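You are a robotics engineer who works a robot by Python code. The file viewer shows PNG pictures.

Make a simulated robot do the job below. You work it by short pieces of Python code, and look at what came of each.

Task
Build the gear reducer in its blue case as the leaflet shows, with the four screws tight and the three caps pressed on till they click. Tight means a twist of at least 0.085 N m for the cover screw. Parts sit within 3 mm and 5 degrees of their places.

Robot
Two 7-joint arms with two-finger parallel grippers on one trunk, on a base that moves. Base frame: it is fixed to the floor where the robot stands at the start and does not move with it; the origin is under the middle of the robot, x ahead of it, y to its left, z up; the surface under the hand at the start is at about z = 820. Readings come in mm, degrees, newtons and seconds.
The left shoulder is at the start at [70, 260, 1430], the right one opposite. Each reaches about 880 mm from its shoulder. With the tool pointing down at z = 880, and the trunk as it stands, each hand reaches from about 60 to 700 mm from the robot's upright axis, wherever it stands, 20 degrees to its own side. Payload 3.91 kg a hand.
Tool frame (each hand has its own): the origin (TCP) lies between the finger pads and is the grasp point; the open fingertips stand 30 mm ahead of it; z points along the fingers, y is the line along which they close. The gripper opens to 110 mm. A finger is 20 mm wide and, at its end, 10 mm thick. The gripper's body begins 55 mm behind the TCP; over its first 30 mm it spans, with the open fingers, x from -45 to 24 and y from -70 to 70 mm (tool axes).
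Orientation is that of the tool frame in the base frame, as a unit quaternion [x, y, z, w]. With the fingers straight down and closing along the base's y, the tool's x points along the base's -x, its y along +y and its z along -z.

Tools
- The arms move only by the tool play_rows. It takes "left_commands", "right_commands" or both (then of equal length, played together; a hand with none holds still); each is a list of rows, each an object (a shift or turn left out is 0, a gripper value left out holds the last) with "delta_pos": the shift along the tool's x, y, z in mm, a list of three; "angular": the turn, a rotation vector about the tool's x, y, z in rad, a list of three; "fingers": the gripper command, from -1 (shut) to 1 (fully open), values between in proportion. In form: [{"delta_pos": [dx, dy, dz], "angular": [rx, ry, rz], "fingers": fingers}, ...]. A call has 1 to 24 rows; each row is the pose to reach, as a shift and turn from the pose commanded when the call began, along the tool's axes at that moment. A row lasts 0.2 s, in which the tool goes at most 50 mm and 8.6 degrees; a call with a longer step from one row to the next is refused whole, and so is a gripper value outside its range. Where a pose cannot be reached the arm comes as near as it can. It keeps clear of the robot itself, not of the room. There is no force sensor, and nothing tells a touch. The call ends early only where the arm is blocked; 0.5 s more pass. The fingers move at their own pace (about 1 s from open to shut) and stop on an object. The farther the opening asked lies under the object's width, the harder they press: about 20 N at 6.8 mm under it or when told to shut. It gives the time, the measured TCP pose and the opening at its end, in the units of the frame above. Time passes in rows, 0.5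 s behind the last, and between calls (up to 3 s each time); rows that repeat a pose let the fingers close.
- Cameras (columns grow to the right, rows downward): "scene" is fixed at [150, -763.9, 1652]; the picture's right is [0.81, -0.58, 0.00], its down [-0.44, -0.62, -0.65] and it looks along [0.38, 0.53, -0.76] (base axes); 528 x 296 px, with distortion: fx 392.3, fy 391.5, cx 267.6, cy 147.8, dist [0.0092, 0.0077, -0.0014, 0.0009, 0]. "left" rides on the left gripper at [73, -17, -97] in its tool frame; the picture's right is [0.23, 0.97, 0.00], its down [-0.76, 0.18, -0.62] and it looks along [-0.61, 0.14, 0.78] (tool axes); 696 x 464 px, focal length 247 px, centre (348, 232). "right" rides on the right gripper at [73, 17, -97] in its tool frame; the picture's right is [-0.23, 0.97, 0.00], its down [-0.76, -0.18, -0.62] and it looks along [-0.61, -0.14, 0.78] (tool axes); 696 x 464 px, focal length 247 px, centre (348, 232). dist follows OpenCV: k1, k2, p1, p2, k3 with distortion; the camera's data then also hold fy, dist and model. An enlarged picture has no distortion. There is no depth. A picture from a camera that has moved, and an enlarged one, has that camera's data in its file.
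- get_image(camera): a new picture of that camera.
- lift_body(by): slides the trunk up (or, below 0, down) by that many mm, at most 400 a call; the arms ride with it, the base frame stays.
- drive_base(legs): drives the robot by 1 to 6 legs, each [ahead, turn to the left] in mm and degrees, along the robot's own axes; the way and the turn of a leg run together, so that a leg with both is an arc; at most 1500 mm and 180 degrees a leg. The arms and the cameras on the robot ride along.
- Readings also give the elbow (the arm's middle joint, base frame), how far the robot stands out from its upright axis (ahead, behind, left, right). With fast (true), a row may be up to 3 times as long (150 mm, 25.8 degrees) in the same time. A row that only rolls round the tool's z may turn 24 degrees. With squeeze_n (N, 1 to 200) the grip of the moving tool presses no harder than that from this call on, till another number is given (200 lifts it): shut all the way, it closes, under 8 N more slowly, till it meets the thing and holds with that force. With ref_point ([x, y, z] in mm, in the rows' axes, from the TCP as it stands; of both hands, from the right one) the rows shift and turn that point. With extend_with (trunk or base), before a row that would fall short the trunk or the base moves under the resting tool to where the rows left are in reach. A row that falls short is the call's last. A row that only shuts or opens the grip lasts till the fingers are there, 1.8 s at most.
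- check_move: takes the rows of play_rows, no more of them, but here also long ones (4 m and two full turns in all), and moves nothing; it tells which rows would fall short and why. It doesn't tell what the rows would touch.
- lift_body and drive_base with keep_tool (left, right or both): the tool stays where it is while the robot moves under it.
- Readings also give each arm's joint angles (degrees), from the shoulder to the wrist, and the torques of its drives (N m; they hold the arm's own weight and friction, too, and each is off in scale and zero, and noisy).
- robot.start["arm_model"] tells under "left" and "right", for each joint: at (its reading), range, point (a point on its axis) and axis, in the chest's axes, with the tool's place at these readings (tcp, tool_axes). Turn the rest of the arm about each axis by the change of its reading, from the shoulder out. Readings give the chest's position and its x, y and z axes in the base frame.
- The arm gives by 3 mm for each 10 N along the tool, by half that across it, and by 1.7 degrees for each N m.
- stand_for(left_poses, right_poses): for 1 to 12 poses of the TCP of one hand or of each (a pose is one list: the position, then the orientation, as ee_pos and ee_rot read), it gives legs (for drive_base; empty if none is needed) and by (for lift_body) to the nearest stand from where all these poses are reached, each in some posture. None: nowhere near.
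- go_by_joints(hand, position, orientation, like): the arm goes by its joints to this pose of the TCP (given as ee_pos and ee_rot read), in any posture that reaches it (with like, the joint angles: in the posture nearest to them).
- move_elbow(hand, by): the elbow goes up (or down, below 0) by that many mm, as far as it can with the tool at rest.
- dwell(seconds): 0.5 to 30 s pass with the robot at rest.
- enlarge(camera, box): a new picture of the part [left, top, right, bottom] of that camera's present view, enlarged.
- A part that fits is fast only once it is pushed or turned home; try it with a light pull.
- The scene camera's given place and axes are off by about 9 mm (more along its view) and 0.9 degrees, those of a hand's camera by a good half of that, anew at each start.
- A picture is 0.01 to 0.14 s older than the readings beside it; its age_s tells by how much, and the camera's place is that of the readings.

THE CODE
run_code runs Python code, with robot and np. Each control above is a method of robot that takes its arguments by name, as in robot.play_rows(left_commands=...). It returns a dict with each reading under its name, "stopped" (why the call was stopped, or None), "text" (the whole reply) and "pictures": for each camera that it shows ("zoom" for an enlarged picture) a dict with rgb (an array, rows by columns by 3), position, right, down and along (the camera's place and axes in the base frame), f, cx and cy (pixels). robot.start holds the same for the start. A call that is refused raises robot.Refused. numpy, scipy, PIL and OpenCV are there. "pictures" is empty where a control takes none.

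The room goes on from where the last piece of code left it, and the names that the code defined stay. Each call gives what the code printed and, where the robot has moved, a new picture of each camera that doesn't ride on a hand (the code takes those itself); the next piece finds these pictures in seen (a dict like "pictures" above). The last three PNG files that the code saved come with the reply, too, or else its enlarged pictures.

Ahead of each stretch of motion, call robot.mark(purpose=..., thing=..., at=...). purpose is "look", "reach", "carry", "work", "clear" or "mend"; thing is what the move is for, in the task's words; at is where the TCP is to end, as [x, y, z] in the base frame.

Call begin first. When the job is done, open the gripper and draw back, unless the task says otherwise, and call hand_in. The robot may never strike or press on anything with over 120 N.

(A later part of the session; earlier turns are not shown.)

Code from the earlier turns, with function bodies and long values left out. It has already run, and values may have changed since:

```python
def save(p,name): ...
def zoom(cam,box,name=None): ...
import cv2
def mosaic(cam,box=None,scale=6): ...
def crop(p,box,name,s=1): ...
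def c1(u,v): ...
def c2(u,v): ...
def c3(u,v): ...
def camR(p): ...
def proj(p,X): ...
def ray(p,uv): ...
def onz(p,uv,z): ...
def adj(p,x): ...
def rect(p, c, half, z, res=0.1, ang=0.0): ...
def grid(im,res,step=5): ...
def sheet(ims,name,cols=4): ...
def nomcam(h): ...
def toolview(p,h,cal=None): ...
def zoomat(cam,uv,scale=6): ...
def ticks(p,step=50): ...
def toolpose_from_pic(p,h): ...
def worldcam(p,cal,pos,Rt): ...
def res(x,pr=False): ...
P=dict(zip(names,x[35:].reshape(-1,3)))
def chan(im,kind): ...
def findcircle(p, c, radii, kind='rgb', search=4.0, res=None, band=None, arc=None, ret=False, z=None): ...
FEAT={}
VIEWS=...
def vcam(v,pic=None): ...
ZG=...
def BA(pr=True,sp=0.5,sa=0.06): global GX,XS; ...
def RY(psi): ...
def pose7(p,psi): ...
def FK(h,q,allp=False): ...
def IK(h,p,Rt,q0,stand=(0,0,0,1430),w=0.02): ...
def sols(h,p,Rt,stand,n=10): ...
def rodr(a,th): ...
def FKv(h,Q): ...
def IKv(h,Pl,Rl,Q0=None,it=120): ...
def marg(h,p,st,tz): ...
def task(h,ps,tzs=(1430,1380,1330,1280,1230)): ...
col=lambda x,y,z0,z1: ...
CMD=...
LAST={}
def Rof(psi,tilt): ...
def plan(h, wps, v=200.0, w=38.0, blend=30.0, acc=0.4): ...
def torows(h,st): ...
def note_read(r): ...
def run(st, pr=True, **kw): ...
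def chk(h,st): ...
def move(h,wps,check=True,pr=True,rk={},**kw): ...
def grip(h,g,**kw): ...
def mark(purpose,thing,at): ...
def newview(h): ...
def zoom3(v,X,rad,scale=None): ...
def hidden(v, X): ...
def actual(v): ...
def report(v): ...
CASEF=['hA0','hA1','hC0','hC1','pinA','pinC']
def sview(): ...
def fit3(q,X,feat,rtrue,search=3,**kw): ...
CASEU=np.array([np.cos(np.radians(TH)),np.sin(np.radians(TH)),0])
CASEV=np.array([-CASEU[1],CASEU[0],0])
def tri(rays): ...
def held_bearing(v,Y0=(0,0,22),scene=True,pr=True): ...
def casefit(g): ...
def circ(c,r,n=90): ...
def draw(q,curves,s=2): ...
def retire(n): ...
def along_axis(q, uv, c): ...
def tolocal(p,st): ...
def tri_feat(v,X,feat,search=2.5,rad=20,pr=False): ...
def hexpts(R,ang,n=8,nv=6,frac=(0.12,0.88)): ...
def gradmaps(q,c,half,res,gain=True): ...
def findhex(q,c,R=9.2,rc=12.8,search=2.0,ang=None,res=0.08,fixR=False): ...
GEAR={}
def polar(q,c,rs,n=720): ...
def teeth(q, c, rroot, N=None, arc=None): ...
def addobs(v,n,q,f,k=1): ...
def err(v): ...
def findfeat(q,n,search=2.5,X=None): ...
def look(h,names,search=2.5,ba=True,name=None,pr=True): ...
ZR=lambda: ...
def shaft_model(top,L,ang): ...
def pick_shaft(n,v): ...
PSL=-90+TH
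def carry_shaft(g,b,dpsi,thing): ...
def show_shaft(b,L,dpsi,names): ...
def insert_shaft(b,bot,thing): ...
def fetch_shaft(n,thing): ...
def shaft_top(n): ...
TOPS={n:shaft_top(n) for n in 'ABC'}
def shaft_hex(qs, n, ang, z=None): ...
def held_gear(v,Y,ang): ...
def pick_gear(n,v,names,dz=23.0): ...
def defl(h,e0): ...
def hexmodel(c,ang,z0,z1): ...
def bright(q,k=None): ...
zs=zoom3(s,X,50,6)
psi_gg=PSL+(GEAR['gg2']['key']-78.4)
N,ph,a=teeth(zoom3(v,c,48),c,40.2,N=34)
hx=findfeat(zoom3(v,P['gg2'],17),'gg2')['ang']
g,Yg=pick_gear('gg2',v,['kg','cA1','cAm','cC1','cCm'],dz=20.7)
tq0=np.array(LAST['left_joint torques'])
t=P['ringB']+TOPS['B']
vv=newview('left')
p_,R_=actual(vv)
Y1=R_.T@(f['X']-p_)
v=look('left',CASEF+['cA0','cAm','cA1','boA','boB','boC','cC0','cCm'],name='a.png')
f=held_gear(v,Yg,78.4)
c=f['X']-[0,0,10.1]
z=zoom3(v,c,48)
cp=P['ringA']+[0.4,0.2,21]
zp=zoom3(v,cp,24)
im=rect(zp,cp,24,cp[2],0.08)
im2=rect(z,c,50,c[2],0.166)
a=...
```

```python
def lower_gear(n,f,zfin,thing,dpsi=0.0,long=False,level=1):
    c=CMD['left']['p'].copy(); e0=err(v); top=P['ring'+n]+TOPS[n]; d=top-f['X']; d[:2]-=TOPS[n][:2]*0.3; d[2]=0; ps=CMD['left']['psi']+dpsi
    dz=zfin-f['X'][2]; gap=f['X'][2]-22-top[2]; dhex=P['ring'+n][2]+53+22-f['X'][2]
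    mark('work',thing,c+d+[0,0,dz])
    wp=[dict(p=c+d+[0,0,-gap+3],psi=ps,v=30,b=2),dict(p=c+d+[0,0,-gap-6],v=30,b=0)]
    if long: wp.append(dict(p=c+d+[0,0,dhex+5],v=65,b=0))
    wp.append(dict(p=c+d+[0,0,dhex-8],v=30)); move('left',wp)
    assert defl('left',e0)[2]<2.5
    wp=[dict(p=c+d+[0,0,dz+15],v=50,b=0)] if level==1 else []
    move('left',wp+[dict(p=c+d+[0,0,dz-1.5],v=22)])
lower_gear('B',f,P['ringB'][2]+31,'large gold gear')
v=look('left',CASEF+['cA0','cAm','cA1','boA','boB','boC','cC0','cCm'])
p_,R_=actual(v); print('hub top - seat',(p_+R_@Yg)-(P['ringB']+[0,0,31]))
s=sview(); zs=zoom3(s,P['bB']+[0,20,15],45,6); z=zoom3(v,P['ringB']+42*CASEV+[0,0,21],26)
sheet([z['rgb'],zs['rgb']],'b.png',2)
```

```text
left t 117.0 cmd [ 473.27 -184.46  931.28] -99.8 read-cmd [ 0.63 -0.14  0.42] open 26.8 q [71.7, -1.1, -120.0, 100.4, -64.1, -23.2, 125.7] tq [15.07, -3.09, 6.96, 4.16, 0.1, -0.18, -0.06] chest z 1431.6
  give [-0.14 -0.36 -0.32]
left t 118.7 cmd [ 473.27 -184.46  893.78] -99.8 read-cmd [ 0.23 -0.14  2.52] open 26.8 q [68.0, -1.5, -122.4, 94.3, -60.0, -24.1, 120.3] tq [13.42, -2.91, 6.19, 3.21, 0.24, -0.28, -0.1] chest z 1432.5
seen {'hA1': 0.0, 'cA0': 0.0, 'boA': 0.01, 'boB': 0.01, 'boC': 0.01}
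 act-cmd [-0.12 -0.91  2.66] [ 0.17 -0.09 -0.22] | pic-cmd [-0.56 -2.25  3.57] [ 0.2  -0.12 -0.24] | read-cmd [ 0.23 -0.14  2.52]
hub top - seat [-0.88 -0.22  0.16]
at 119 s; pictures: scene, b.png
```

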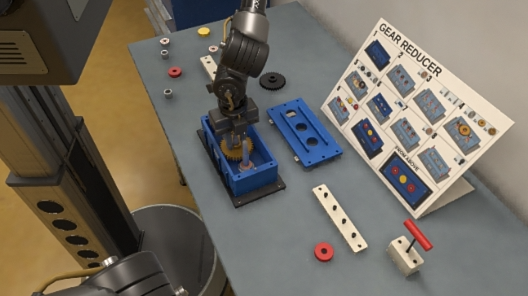

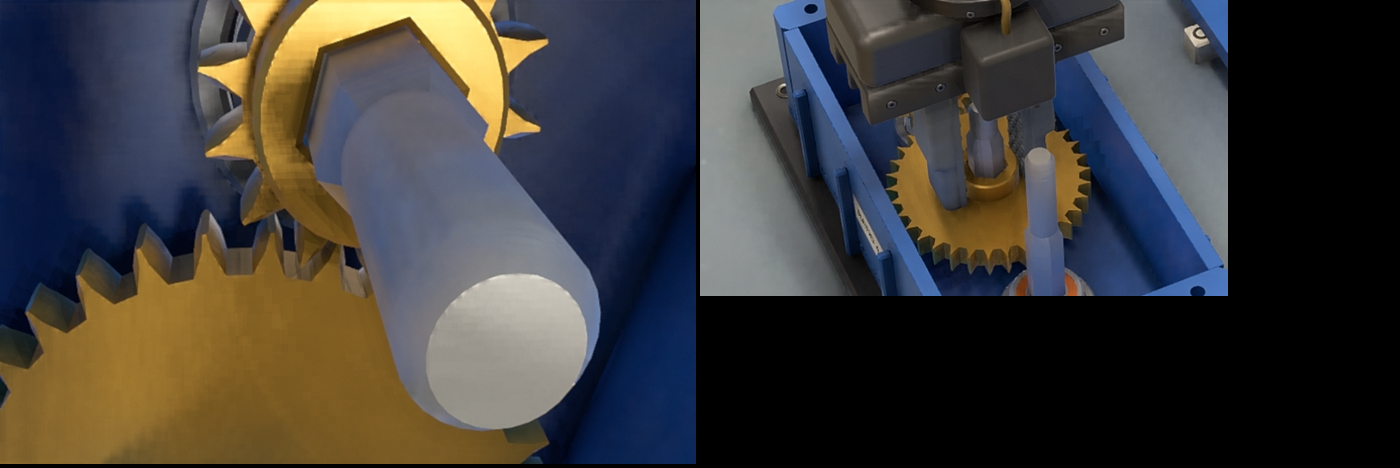

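```python
c=CMD['left']['p'].copy()
mark('clear','large gold gear',[c[0],c[1],980])
grip('left',38,pr=False)
g=P['s2']+[0,0,20.0]
mark('reach','spacer',g)
move('left',[dict(p=[c[0],c[1],985],b=12),dict(p=[490,-60,982],b=50),dict(p=g+[5,-5,55],b=30),dict(p=g+[-0.7,0.3,20],v=120)])
v=look('left',['rk1','rk2','s2','s1','kg','b2','b1','hA0','hA1','pinA','cA0'],name='a.png')
q=zoom3(v,P['s2'],16); f=findcircle(q,P['s2'],radii=[(11.04,0),(9.33,0)],kind='rgb',band=0.35,ret=True); print(f['X']-P['s2'],f['r'],f['q'])
sheet([f['im'],v['pic']['rgb']],'b.png')
TOPS={n:shaft_top(n) for n in 'ABC'}
```

```text
left t 123.1 cmd [430.7  131.9  881.12] -99.8 read-cmd [0.7  0.8  0.18] open 37.5 q [39.9, 43.9, -119.9, 127.1, -45.7, -65.8, 89.7] tq [6.18, 7.75, 2.18, 9.33, 0.08, -0.07, -0.08] chest z 1432.4
seen {'rk1': 0.03, 's2': 0.01, 'kg': 0.02}
 act-cmd [0.47 0.26 0.75] [ 0.15 -0.11 -0.25] | pic-cmd [0.52 0.23 0.87] [ 0.16 -0.08 -0.25] | read-cmd [0.7  0.8  0.18]
[-0.   -0.01  0.  ] [10.97  9.44] 0.7291666666666666
top A [ 0.46  0.5  96.9 ] q 1.00
top B [-0.57  0.19 67.9 ] q 0.98
top C [ 0.53  0.67 96.9 ] q 1.00
at 123 s; pictures: scene, a.png, b.png
```

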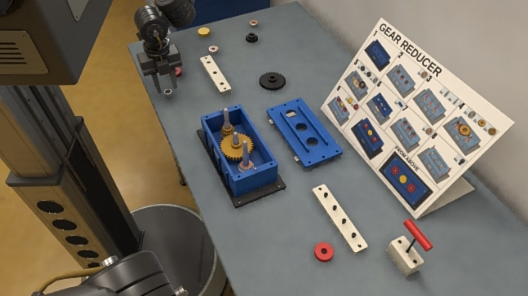

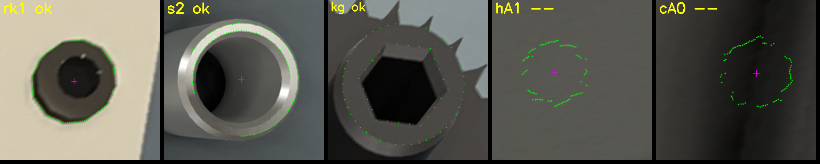

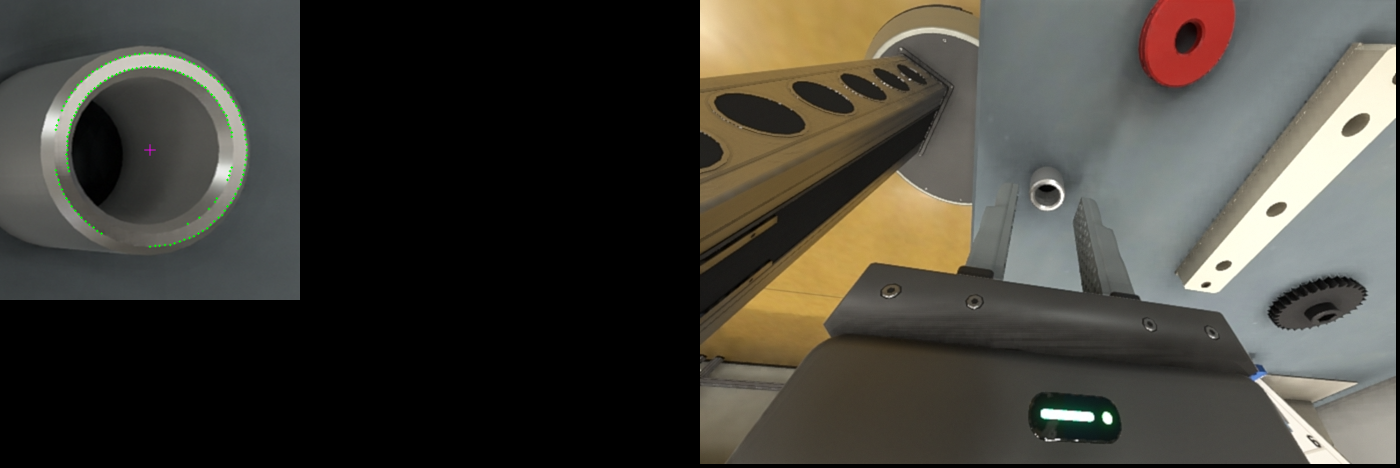

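```python
SPF=dict(radii=[(11.0,0),(9.4,0)],kind='rgb',band=0.35)
def pick_round(n,v,names,dz,feat,rad=16):
    g=P[n]+[0,0,dz]-err(v)
    move('left',[dict(p=g)],v=80,pr=False)
    grip('left',0)
    v2=look('left',[k for k in names if k!=n]); p_,R_=actual(v2)
    q=zoom3(v2,P[n],rad); f=findcircle(q,P[n],search=2,**feat); Y=R_.T@(f['X']-p_); print('in tool',Y,f['r'],f['q'])
    FEAT[n]=None; return g,Y
def held_round(v,Y,feat,rad=16):
    p_,R_=actual(v); X=p_+R_@Y; q=zoom3(v,X,rad); f=findcircle(q,X,search=2,ret=True,**feat); print('in tool',R_.T@(f['X']-p_),f['r'],f['q']); return f
g,Yg=pick_round('s2',v,['rk1','rk2','kg'],20.0,SPF)
t=P['ringC']+TOPS['C']
mark('carry','spacer',[t[0],t[1],P['ringC'][2]+31+20])
move('left',[dict(p=g+[8,-15,45],b=30),dict(p=[480,-55,1000],b=40),dict(p=[t[0],t[1],1002],b=12),dict(p=t+[-0.5,0.3,42+6],v=80)])
v=look('left',CASEF+['cA0','cAm','boA','boB','boC','cC0','cCm','cC1'],name='a.png')
f=held_round(v,Yg,SPF); print('spacer - shaft top',f['X']-(P['ringC']+TOPS['C']))
save(v['pic'],'b.png')
```

```text
left t 124.8 cmd [430.9  131.41 860.33] -99.8 read-cmd [ 1.6   0.99 -0.03] open 22.8 q [37.4, 44.7, -119.4, 122.8, -36.4, -64.2, 79.2] tq [6.36, 6.89, 1.86, 8.88, -0.05, -0.19, -0.02] chest z 1432.4
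seen {'kg': 0.02}
 act-cmd [0.46 0.13 0.72] [ 0.26 -0.1  -0.27] | pic-cmd [-0.24  0.59  1.03] [ 0.27 -0.09 -0.22] | read-cmd [ 1.6   0.99 -0.03]
in tool [ 0.38  0.26 20.  ] [10.95  9.47] 0.675
left t 128.0 cmd [ 464.   -242.91  988.95] -99.8 read-cmd [1.6  0.31 0.55] open 22.8 q [78.1, -7.2, -114.3, 97.0, -68.7, -14.4, 128.6] tq [14.42, -1.64, 6.98, 2.4, 0.09, -0.18, -0.03] chest z 1432.4
seen {'hC0': 0.02, 'pinC': 0.04, 'boA': 0.01, 'boB': 0.02, 'boC': 0.03, 'cC0': 0.01, 'cCm': 0.01, 'cC1': 0.03}
 act-cmd [ 0.81 -0.09  0.54] [-0.07  0.07 -0.27] | pic-cmd [ 0.1  -0.9   1.27] [-0.1   0.1  -0.33] | read-cmd [1.6  0.31 0.55]
in tool [ 0.1   0.23 20.  ] [11.12  9.29] 0.6041666666666666
spacer - shaft top [ 0.52  0.26 28.51]
at 128 s; pictures: scene, a.png, b.png
```

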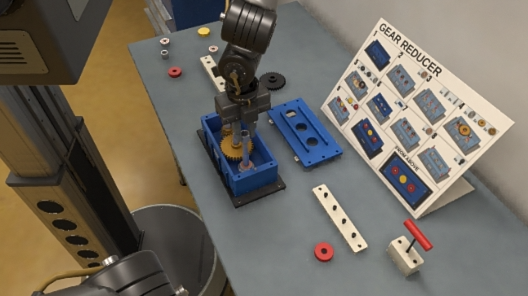

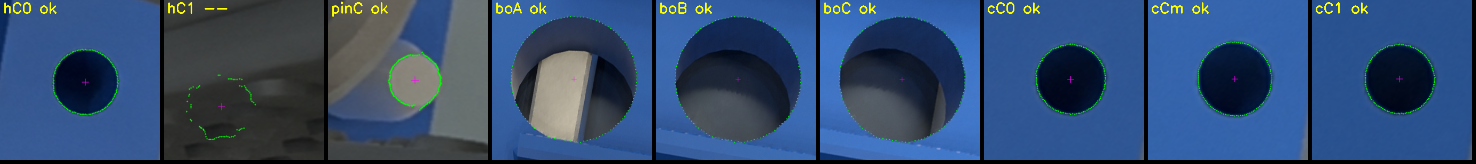

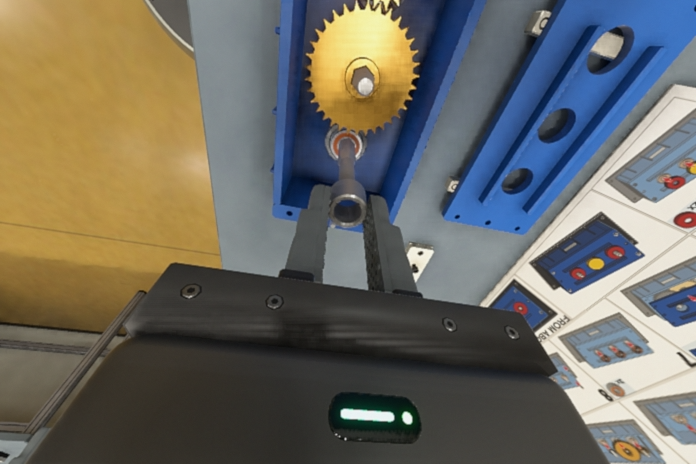

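```python
lower_gear('C',f,P['ringC'][2]+31,'spacer',long=True)
v=look('left',CASEF+['boB','boC','cC0','cCm','cC1'])
p_,R_=actual(v); dd=(p_+R_@Yg)-(P['ringC']+[0,0,31]); print('top - seat',dd)
s=sview(); zs=zoom3(s,P['ringC']+[0,0,25],45,6); z=zoom3(v,P['ringC']+[0,0,21],26)
sheet([z['rgb'],zs['rgb']],'b.png',2)
assert abs(dd[2])<0.8
c=CMD['left']['p'].copy()
mark('clear','spacer',[c[0],c[1],985])
grip('left',34,pr=False)
psi_=PSL+(GEAR['kp']['key']-78.4)
g=P['kp']+[0,0,21.5]
mark('reach','small black gear',g)
move('left',[dict(p=[c[0],c[1],995],b=18),dict(p=[560,-130,990],b=60,g=40),dict(p=[g[0]-20,g[1]-25,935],psi=psi_,b=40,v=230),dict(p=g+[-0.7,0.4,22],v=150)])
v=look('left',['rk1','rk2','kp','kg','b2','b4','b1','cA1','cAm'],name='a.png')
c=P['kp']-[0,0,10.1]; N,ph,a=teeth(zoom3(v,c,26),c,17.0,N=16,arc=(0,150)); hx=findfeat(zoom3(v,P['kp'],17),'kp')['ang']; print(hx,ph,a,[round((hx+60*k-ph+180/N)%(360/N)-180/N,1) for k in range(3)])
```

```text
left t 129.9 cmd [ 463.32 -243.38  930.53] -99.8 read-cmd [ 0.08  0.08 -0.13] open 22.8 q [72.2, -8.3, -119.3, 88.7, -63.0, -17.0, 122.0] tq [13.55, -2.65, 6.6, 2.39, 0.16, -0.09, -0.1] chest z 1432.4
  give [-0.96  0.54  0.3 ]
left t 131.7 cmd [ 463.32 -243.38  893.03] -99.8 read-cmd [-0.42 -0.22  1.27] open 22.8 q [68.1, -9.0, -121.5, 82.2, -59.7, -17.8, 117.0] tq [12.62, -2.8, 5.2, 2.55, 0.02, -0.12, -0.06] chest z 1432.5
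seen {'boB': 0.01, 'boC': 0.01, 'cC0': 0.0, 'cCm': 0.0, 'cC1': 0.01}
 act-cmd [-0.07 -0.58  2.11] [ 0.01  0.01 -0.31] | pic-cmd [-0.59 -0.96  3.15] [ 0.01  0.01 -0.35] | read-cmd [-0.42 -0.22  1.27]
top - seat [-0.38  0.27  0.06]
left t 137.0 cmd [804.13 228.92 884.63] -113.3 read-cmd [1.07 0.68 1.27] open 40.2 q [67.6, 63.3, -122.7, 80.6, -36.4, -2.3, 30.7] tq [10.36, 8.52, 4.47, -0.11, 0.09, -0.29, -0.01] chest z 1429.9
seen {'rk2': 0.09, 'kp': 0.01, 'b2': 0.01, 'b4': 0.0}
 act-cmd [0.69 0.57 1.51] [-0.13 -0.09  0.1 ] | pic-cmd [ 0.21 -0.47  2.15] [-0.15 -0.03  0.13] | read-cmd [1.07 0.68 1.27]
5.246786642630633 21.15092341150965 0.06890571579872126 [np.float64(6.6), np.float64(-0.9), np.float64(-8.4)]
at 137 s; pictures: scene, b.png, a.png
```

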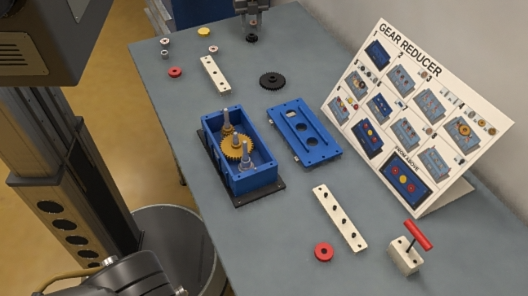

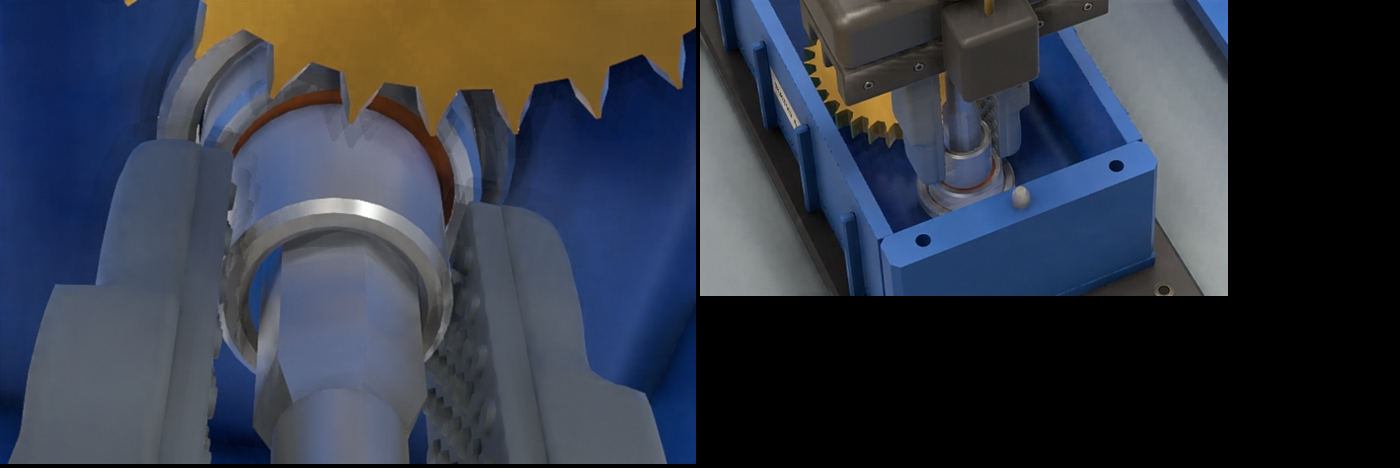

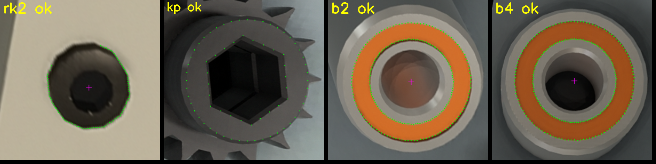

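```python
TOPS={n:shaft_top(n) for n in 'ABC'}
g,Yg=pick_gear('kp',v,['rk2','b2','b4','kg'],dz=21.3)
t=P['ringB']+TOPS['B']
mark('carry','small black gear',[t[0],t[1],P['ringB'][2]+53+21])
w=t+100*CASEU
move('left',[dict(p=g+[-12,-15,65],b=40),dict(p=[w[0],w[1],975],psi=PSL,b=60),dict(p=[t[0]-0.3,t[1]+0.3,972],b=8,v=130),dict(p=t+[-0.3,0.3,43.3+7],v=60)],v=180,acc=0.6)
v=look('left',CASEF+['cA0','cAm','cA1','boA','boB','boC','cC0','cCm'],name='a.png')
f=held_gear(v,Yg,78.4); print('hub - shaft top',f['X']-(P['ringB']+TOPS['B']))
c=P['ringB']+[-0.4,0.2,21]; z=zoom3(v,c,48); N,ph,a=teeth(z,c,40.2,N=34,arc=(20,140)); print('gold gear key',ph+7*360/34,a)
c2_=c+[0,0,10]; zz=zoom3(v,c2_,16); im=rect(zz,c2_,16,c2_[2],0.06)
for p in np.vstack([hexpts(9.35,78.4,5,frac=(0,1))[0]]): cv2.circle(im,(int((16-p[1])/0.06),int((16-p[0])/0.06)),1,(0,255,0),-1)
sheet([im,v['pic']['rgb']],'b.png',3)
```

```text
top A [ 0.46  0.51 96.9 ] q 1.00
top B [-0.57  0.19 67.9 ] q 1.00
top C [ 0.02  0.35 96.9 ] q 1.00
left t 138.9 cmd [804.18 227.92 860.92] -113.3 read-cmd [ 0.72 -0.12  1.88] open 26.3 q [63.9, 60.6, -122.3, 76.5, -33.5, -1.3, 30.6] tq [10.72, 8.76, 4.15, -1.14, -0.23, -0.03, -0.01] chest z 1429.9
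seen {'rk2': 0.1, 'b2': 0.02, 'b4': 0.0}
 act-cmd [ 0.26 -0.09  1.64] [-0.16 -0.17  0.1 ] | pic-cmd [-0.08 -0.25  1.71] [-0.2  -0.07  0.12] | read-cmd [ 0.72 -0.12  1.88]
hub in tool [ 0.5   0.09 21.42] hex 5.3 rc 12.81
left t 143.9 cmd [ 473.31 -184.29  962.29] -99.8 read-cmd [ 0.89 -0.21  0.61] open 26.2 q [74.4, -0.5, -116.9, 105.3, -68.2, -21.9, 130.0] tq [13.68, -1.6, 6.45, 3.16, 0.15, -0.2, -0.13] chest z 1431.9
seen {'hA1': 0.0, 'hC1': 0.02, 'pinA': 0.01, 'cA0': 0.01, 'cAm': 0.01, 'cA1': 0.0, 'boA': 0.0, 'boB': 0.01, 'boC': 0.01, 'cC0': 0.01, 'cCm': 0.0}
 act-cmd [ 0.65 -0.18  1.39] [ 0.08 -0.13 -0.13] | pic-cmd [ 0.21 -0.71  1.02] [ 0.08 -0.13 -0.16] | read-cmd [ 0.89 -0.21  0.61]
gear in tool [ 0.55  0.13 21.42] by size [ 0.97  0.03 20.77] hex 18.7 R 9.18 rc 12.77
hub - shaft top [ 0.63  0.69 30.28]
gold gear key 78.67846691525105 0.042088831073607634
at 144 s; pictures: scene, a.png, b.png
```

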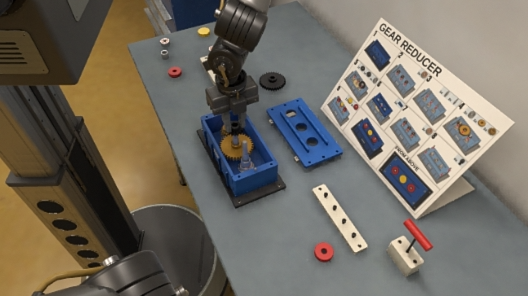

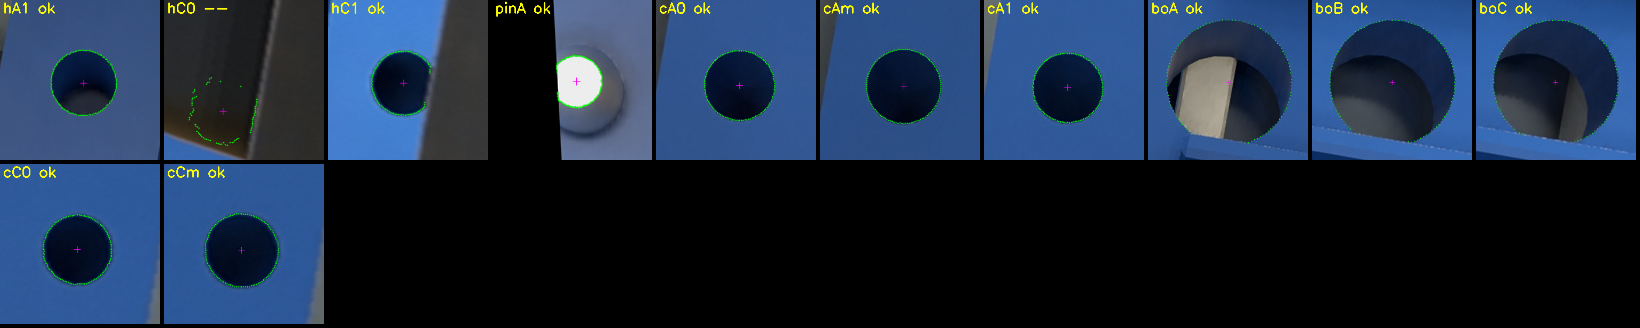

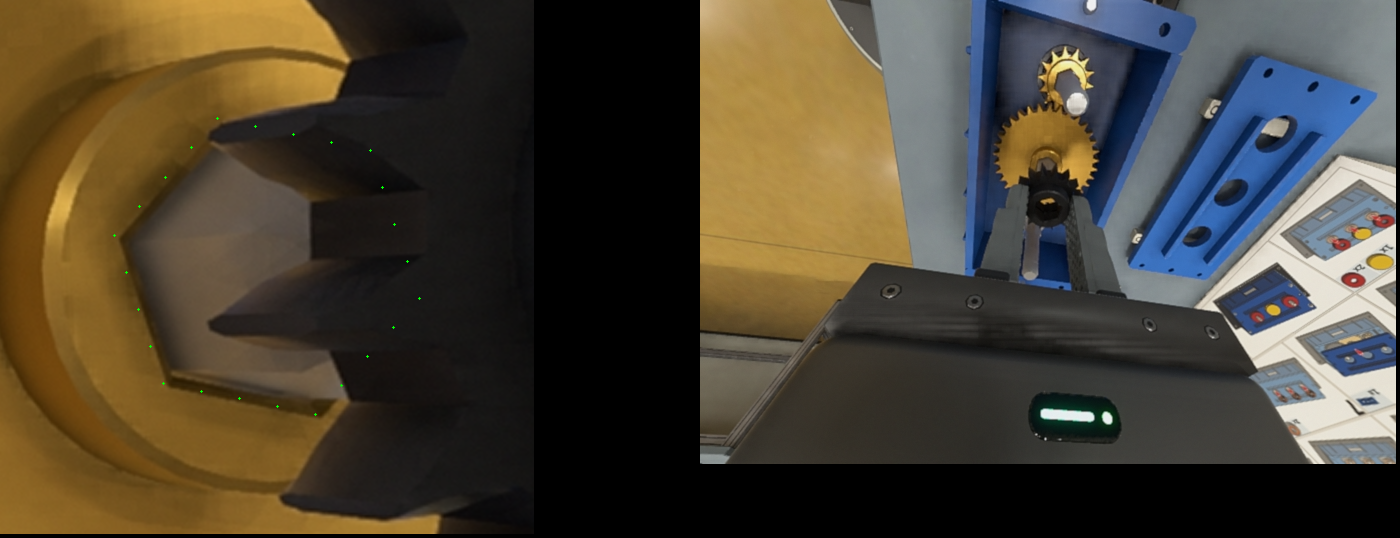

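```python
lower_gear('B',f,P['ringB'][2]+53,'small black gear',level=2)
v=look('left',CASEF+['cA0','cAm','boA','boB','boC','cC0','cCm'])
p_,R_=actual(v); dd=(p_+R_@Yg)-(P['ringB']+[0,0,53]); print('top - seat',dd)
s=sview(); zs=zoom3(s,P['ringB']+[0,0,45],45,6); z=zoom3(v,P['ringB']+[0,0,45],26)
sheet([z['rgb'],zs['rgb']],'b.png',2)
assert abs(dd[2])<0.8
c=CMD['left']['p'].copy()
mark('clear','small black gear',[c[0],c[1],960])
grip('left',38,pr=False)
psi_=PSL+(GEAR['kg']['key']-75.5)
g=P['kg']+[0,0,20.7]
mark('reach','large black gear',g)
w=c+90*CASEU
move('left',[dict(p=[c[0],c[1],960],b=10),dict(p=[w[0],w[1],960],b=50,g=40),dict(p=[g[0]-15,g[1]-15,925],psi=psi_,b=30),dict(p=g+[-0.7,0.4,22],v=140)])
v=look('left',['rk1','rk2','kg','b2','b4','cA0','cA1','cAm','boA','boB','hA1'],name='a.png')
```

```text
left t 145.8 cmd [ 472.85 -185.04  931.1 ] -99.8 read-cmd [ 1.55 -1.66  0.7 ] open 26.2 q [70.8, -0.6, -118.5, 100.0, -65.4, -23.7, 125.1] tq [13.9, -2.5, 6.67, 3.63, 0.07, -0.18, -0.04] chest z 1431.8
  give [-0.18 -1.87 -0.33]
left t 147.2 cmd [ 472.85 -185.04  915.6 ] -99.8 read-cmd [-0.55 -0.06  2.3 ] open 26.2 q [69.2, -0.7, -119.2, 97.8, -64.1, -24.4, 123.0] tq [11.86, -2.76, 5.56, 2.65, 0.45, -0.23, -0.13] chest z 1432.8
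seen {'hA1': 0.01, 'cA0': 0.0, 'cAm': 0.0, 'boA': 0.01, 'boB': 0.01, 'boC': 0.0, 'cC0': 0.01, 'cCm': 0.0}
 act-cmd [-0.03 -0.4   2.94] [ 0.1  -0.14 -0.12] | pic-cmd [ 0.06 -0.97  2.62] [ 0.14 -0.08 -0.11] | read-cmd [-0.55 -0.06  2.3 ]
top - seat [-1.11 -0.13  0.05]
left t 151.0 cmd [727.3    1.42 883.84] -93.3 read-cmd [ 1.   -0.02 -0.74] open 40.1 q [72.2, 37.4, -124.8, 89.2, -44.2, -13.3, 81.9] tq [14.53, 3.8, 5.25, 2.11, 0.09, -0.26, -0.07] chest z 1432.6
seen {'rk1': 0.02, 'kg': 0.3, 'hA1': 0.01}
 act-cmd [-0.12  0.29  0.09] [ 0.15  0.29 -0.1 ] | pic-cmd [-0.79 -0.77  0.32] [ 0.14  0.24 -0.18] | read-cmd [ 1.   -0.02 -0.74]
at 151 s; pictures: scene, b.png, a.png
```

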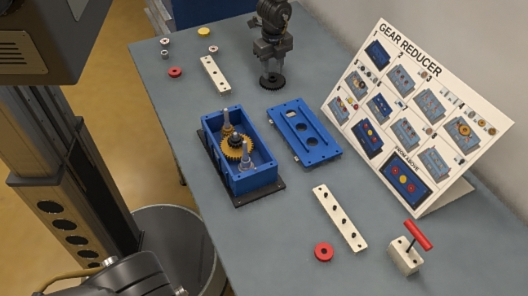

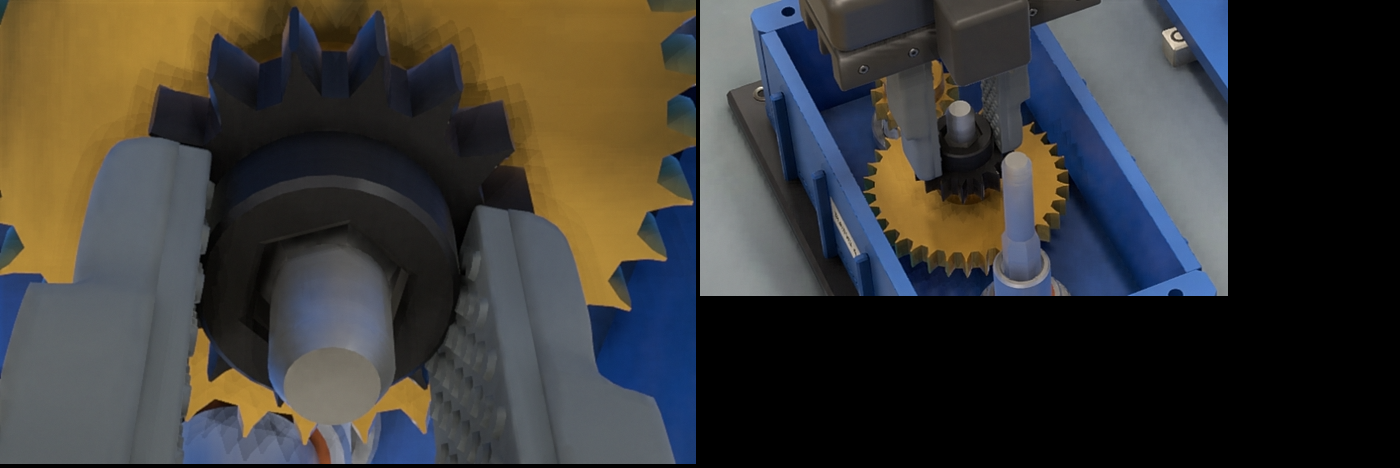

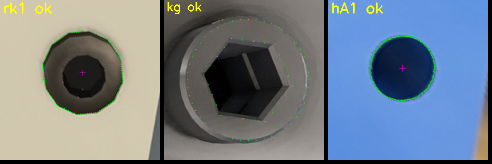

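```python
TOPS={n:shaft_top(n) for n in 'ABC'}
g,Yg=pick_gear('kg',v,['rk1','hA1','cA0','cA1','cAm'],dz=20.6)
t=P['ringC']+TOPS['C']
mark('carry','large black gear',[t[0],t[1],P['ringC'][2]+53+21])
move('left',[dict(p=g+[0,0,10],v=25,b=5),dict(p=g+[-14,-14,34],v=60)],acc=0.8)
vv=newview('left'); f=held_gear(vv,Yg,22.0); p_,R_=actual(vv); Y1=R_.T@(f['X']-p_)
assert np.linalg.norm(Y1-Yg)<0.45 and LAST['left_opening']>26
w=t+85*CASEU
move('left',[dict(p=[w[0],w[1],1000],psi=PSL,b=60),dict(p=[t[0]-0.4,t[1]+0.3,1000],b=6,v=70),dict(p=t+[-0.4,0.3,43+8],v=40)],v=90,acc=1.0)
assert LAST['left_opening']>26
v=look('left',CASEF+['cA0','cAm','cA1','boA','boB','boC','cC0','cCm','cC1'],name='a.png')
f=held_gear(v,Yg,75.5); print('hub - shaft top',f['X']-(P['ringC']+TOPS['C']))
c=f['X']-[0,0,10.1]; z=zoom3(v,c,46)
cp=P['ringB']+[*TOPS['B'][:2],43]; zp=zoom3(v,cp,26)
im=rect(bright(zp),cp,26,cp[2],0.087)
for k in range(16):
    a=np.radians(78.6+k*22.5); cv2.circle(im,(int((26-22*np.sin(a))/0.087),int((26-22*np.cos(a))/0.087)),3,(0,255,0),-1)
im2=rect(bright(z),c,48,c[2],0.16)
for k in range(32):
    a=np.radians(75.5+k*11.25); cv2.circle(im2,(int((48-42*np.sin(a))/0.16),int((48-42*np.cos(a))/0.16)),2,(0,255,0),-1)
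s=sview(); c=P['ringC']+[*TOPS['C'][:2],31]; zs=bright(zoom3(s,c+[0,0,10],14,6)); u=proj(zs,c+[0,0,10])
im3=draw(zs,[hexmodel(c,75.5,c[2],c[2]+16)],6)[int((u[1]-50)*6):int((u[1]+50)*6),int((u[0]-40)*6):int((u[0]+40)*6)]
sheet([im,im2,im3],'b.png',3)
```

```text
top A [ 0.46  0.51 96.9 ] q 1.00
top B [-1.42 -0.04 67.9 ] q 1.00
top C [ 0.    0.39 96.9 ] q 1.00
left t 152.8 cmd [728.06   0.64 861.61] -93.3 read-cmd [-0.66 -0.54 -0.11] open 26.7 q [67.8, 36.6, -121.4, 84.8, -44.0, -13.9, 78.7] tq [14.67, 3.54, 5.29, 1.36, 0.36, -0.01, -0.13] chest z 1432.1
seen {'rk1': 0.0}
 act-cmd [-0.32 -0.86  0.64] [ 0.13 -0.05 -0.02] | pic-cmd [ 0.58 -1.6   0.94] [ 0.12 -0.06 -0.01] | read-cmd [-0.66 -0.54 -0.11]
hub in tool [ 1.14  0.14 21.15] hex 23.8 rc 12.72
left t 155.2 cmd [714.06 -13.36 895.61] -93.3 read-cmd [ 1.54 -0.44 -0.01] open 26.7 q [71.2, 37.5, -119.5, 92.2, -49.3, -16.4, 84.0] tq [14.99, 3.79, 6.16, 2.75, 0.09, -0.1, -0.09] chest z 1432.1
gear in tool [ 1.2   0.16 21.15] by size [ 1.49  0.1  20.7 ] hex 24.0 R 9.27 rc 12.75
left t 162.1 cmd [ 463.51 -243.24  991.97] -99.8 read-cmd [-0.01 -0.46  0.23] open 26.7 q [77.9, -7.0, -112.9, 97.3, -70.4, -14.5, 129.0] tq [14.94, -2.0, 7.86, 2.22, 0.12, -0.15, -0.09] chest z 1431.3
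seen {'boA': 0.0, 'boB': 0.01, 'boC': 0.0, 'cC0': 0.01, 'cCm': 0.01, 'cC1': 0.01}
 act-cmd [ 0.14 -0.77  0.81] [ 0.21 -0.05 -0.13] | pic-cmd [ 0.41 -1.87  1.38] [ 0.19 -0.05 -0.12] | read-cmd [-0.01 -0.46  0.23]
gear in tool [ 1.2   0.11 21.15] by size [ 1.5   0.04 20.67] hex 15.8 R 9.15 rc 12.75
hub - shaft top [ 0.07  0.78 30.66]
at 162 s; pictures: scene, a.png, b.png
```

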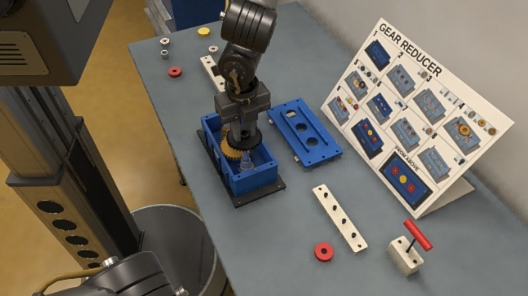

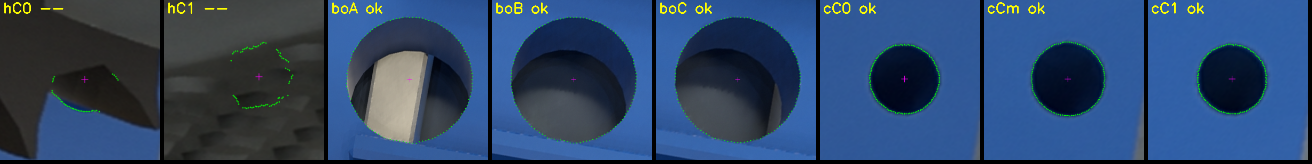

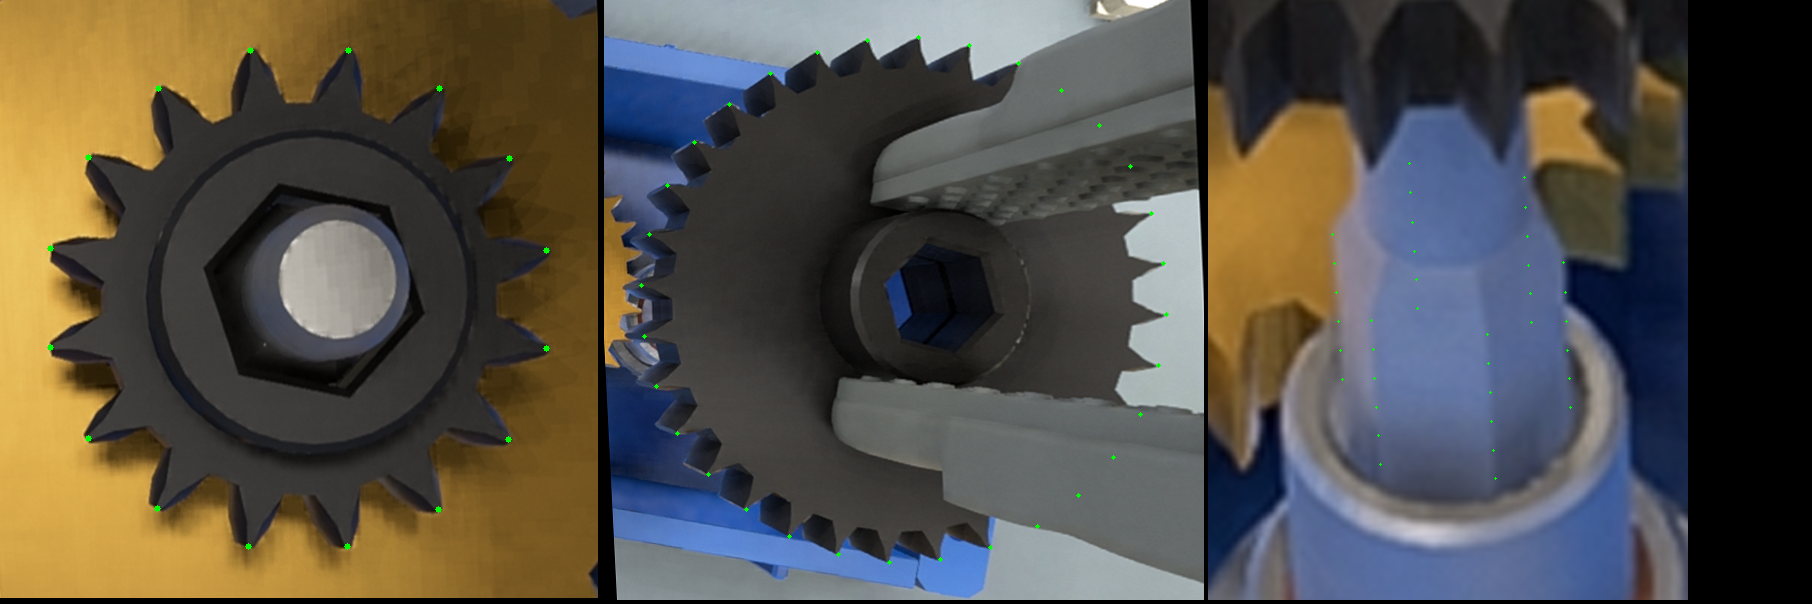

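```python
lower_gear('C',f,P['ringC'][2]+53,'large black gear',dpsi=1.0,long=True,level=2)
v=look('left',CASEF+['boA','boB','boC','cC0','cCm','cC1'])
p_,R_=actual(v); dd=(p_+R_@Yg)-(P['ringC']+[0,0,53]); print('top - seat',dd)
s=sview(); zs=zoom3(s,P['ringC']+[0,20,45],45,6); z=bright(zoom3(v,P['ringC']+40*CASEV+[0,0,43],26))
sheet([z['rgb'],zs['rgb']],'b.png',2)
```

```text
left t 164.4 cmd [ 463.45 -244.13  931.41] -98.8 read-cmd [ 0.55  0.33 -0.31] open 26.7 q [71.6, -7.9, -117.6, 88.3, -64.7, -17.3, 122.4] tq [15.66, -4.18, 7.28, 3.21, -0.19, 0.01, 0.02] chest z 1431.3
  give [-0.35  0.5  -0.5 ]
left t 165.7 cmd [ 463.45 -244.13  915.91] -98.8 read-cmd [ 0.05 -1.97  2.59] open 26.7 q [70.0, -8.3, -118.5, 85.8, -63.5, -17.8, 120.5] tq [13.42, -3.83, 6.3, 2.27, 0.45, -0.3, -0.14] chest z 1431.6
seen {'hC0': 0.0, 'boB': 0.01, 'boC': 0.01, 'cC0': 0.01, 'cCm': 0.0, 'cC1': 0.01}
 act-cmd [-0.49 -1.13  2.45] [ 0.24 -0.06 -0.17] | pic-cmd [-0.98 -0.98  3.23] [ 0.2  -0.09 -0.15] | read-cmd [ 0.05 -1.97  2.59]
top - seat [-0.63 -0.11  0.12]
at 166 s; pictures: scene, b.png
```

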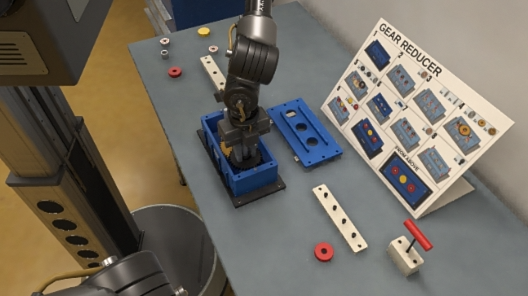

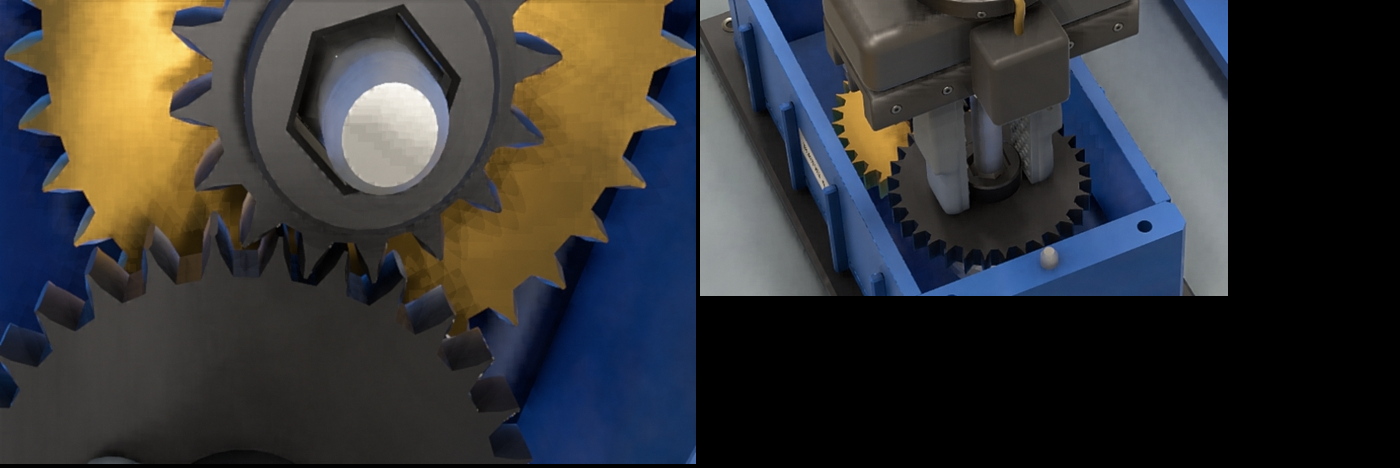

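```python
c=CMD['left']['p'].copy()
mark('clear','large black gear',[c[0],c[1],985])
grip('left',38,pr=False)
g=P['s1']+[0,0,20.0]
mark('reach','spacer',g)
move('left',[dict(p=[c[0],c[1],992],b=12),dict(p=[545,-60,990],psi=PSL,b=60),dict(p=[545,200,935],b=70),dict(p=g+[3,-10,50],b=25),dict(p=g+[-0.7,0.3,20],v=120)])
v=look('left',['rk1','rk2','s1','b2','b1','b4'],name='a.png')
save(v['pic'],'b.png')
TOPS={n:shaft_top(n) for n in 'ABC'}
```

```text
left t 170.9 cmd [509.23 313.14 881.05] -99.8 read-cmd [0.87 0.76 2.05] open 37.5 q [32.9, 77.9, -124.5, 117.9, 1.4, -38.1, 30.6] tq [1.67, 16.66, 0.04, 6.02, -0.04, -0.15, 0.01] chest z 1432.1
seen {'rk2': 0.05, 's1': 0.01, 'b2': 0.02, 'b1': 0.0}
 act-cmd [ 0.68 -0.92  1.75] [-0.   -0.18 -0.19] | pic-cmd [ 0.15 -0.99  3.37] [-0.   -0.22 -0.15] | read-cmd [0.87 0.76 2.05]
top A [ 0.46  0.52 96.9 ] q 1.00
top B [-0.97  0.06 67.9 ] q 0.93
top C [-0.21  0.41 96.9 ] q 0.99
at 171 s; pictures: scene, a.png, b.png
```

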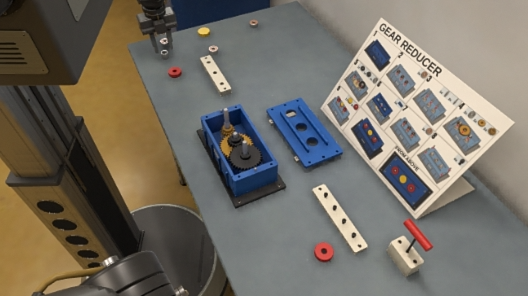

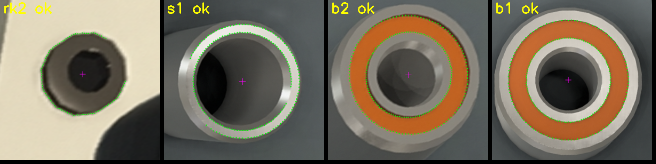

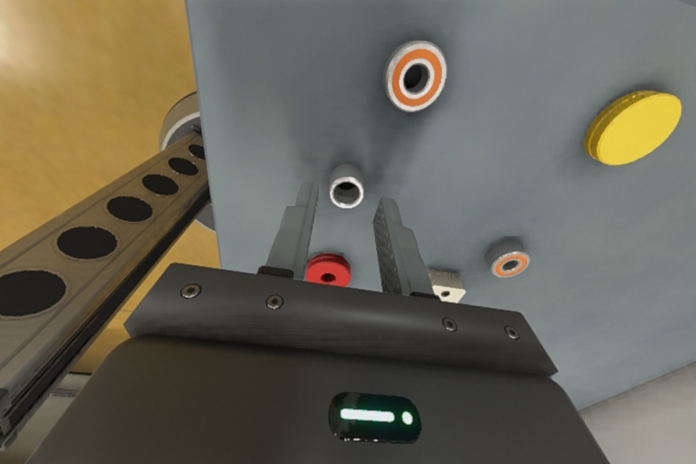

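```python
CAPV={}
for n in ['yel','r1']: CAPV[n]=zoom3(v,P[n]-[0,0,5],26)
sheet([CAPV[n]['rgb'] for n in CAPV],'c.png',2)
g,Yg=pick_round('s1',v,['rk2','b1','b2'],20.0,SPF)
t=P['ringA']+TOPS['A']
mark('carry','spacer',[t[0],t[1],P['ringA'][2]+53+20])
move('left',[dict(p=g+[5,-15,45],b=30),dict(p=[545,150,940],b=80),dict(p=[t[0]+15,t[1]+55,1000],b=30),dict(p=[t[0]-0.5,t[1]+0.3,1000],b=8,v=120),dict(p=t+[-0.5,0.3,42+6],v=60)])
v=look('left',CASEF+['cA0','cAm','cA1','boA','boB','boC','cC0','cCm'],name='a.png')
f=held_round(v,Yg,SPF); print('spacer - shaft top',f['X']-(P['ringA']+TOPS['A']))
assert np.linalg.norm((f['X']-(P['ringA']+TOPS['A']))[:2])<2.5
lower_gear('A',f,P['ringA'][2]+53,'spacer',long=True,level=2)
v=look('left',CASEF+['cA0','cAm','cA1','boA','boB'])
p_,R_=actual(v); dd=(p_+R_@Yg)-(P['ringA']+[0,0,53]); print('top - seat',dd)
s=sview(); zs=zoom3(s,P['ringA']+[0,0,45],45,6); z=zoom3(v,P['ringA']+[0,0,45],26)
sheet([z['rgb'],zs['rgb']],'b.png',2)
```

```text
left t 172.6 cmd [509.1  313.81 859.32] -99.8 read-cmd [1.1  0.19 1.58] open 23.2 q [31.1, 74.7, -124.3, 113.7, 2.9, -36.7, 31.4] tq [1.94, 16.96, 0.0, 5.93, 0.1, -0.08, -0.09] chest z 1432.1
seen {'b1': 0.0, 'b2': 0.01}
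 act-cmd [ 0.8  -0.36  1.42] [-0.02 -0.19 -0.2 ] | pic-cmd [ 1.79 -1.8   1.92] [-0.02 -0.2  -0.27] | read-cmd [1.1  0.19 1.58]
in tool [-0.56  0.27 19.66] [10.97  9.46] 0.6791666666666667
left t 176.4 cmd [ 484.41 -124.9   989.02] -99.8 read-cmd [-0.31 -1.    0.58] open 23.2 q [77.8, 5.8, -118.8, 119.9, -69.4, -25.3, 137.2] tq [13.22, -0.58, 5.84, 4.17, 0.1, -0.21, -0.09] chest z 1431.8
seen {'hA0': 0.01, 'hA1': 0.0, 'pinA': 0.0, 'cA0': 0.01, 'cAm': 0.0, 'cA1': 0.01, 'boA': 0.02, 'boB': 0.01, 'boC': 0.01, 'cC0': 0.02, 'cCm': 0.01}
 act-cmd [0.43 0.12 1.3 ] [-0.11 -0.11 -0.17] | pic-cmd [0.83 0.76 2.34] [-0.12 -0.1  -0.18] | read-cmd [-0.31 -1.    0.58]
in tool [-0.82  0.24 19.66] [11.09  9.31] 0.625
spacer - shaft top [ 0.06 -0.45 29.63]
left t 178.4 cmd [ 484.2  -124.6   929.48] -99.8 read-cmd [-0.6  -0.1   0.72] open 23.2 q [71.1, 6.2, -122.2, 110.5, -63.8, -29.3, 127.5] tq [13.22, -1.32, 5.99, 4.7, 0.05, -0.21, 0.02] chest z 1430.3
  give [-0.64 -0.36 -0.16]
left t 179.8 cmd [ 484.2  -124.6   913.98] -99.8 read-cmd [ 0.6  -0.2   1.92] open 23.2 q [69.4, 6.3, -122.7, 108.1, -62.4, -30.1, 125.0] tq [11.92, -1.55, 5.38, 3.18, 0.18, -0.12, -0.12] chest z 1430.5
seen {'hA0': 0.01, 'hA1': 0.01, 'cA0': 0.01, 'cAm': 0.0, 'cA1': 0.01, 'boA': 0.02, 'boB': 0.03}
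 act-cmd [-0.26 -0.61  2.7 ] [-0.04 -0.18 -0.2 ] | pic-cmd [ 0.01 -0.89  1.59] [ 0.03 -0.18 -0.23] | read-cmd [ 0.6  -0.2   1.92]
top - seat [-0.28 -0.1  -0.08]
at 180 s; pictures: scene, c.png, a.png, b.png
```

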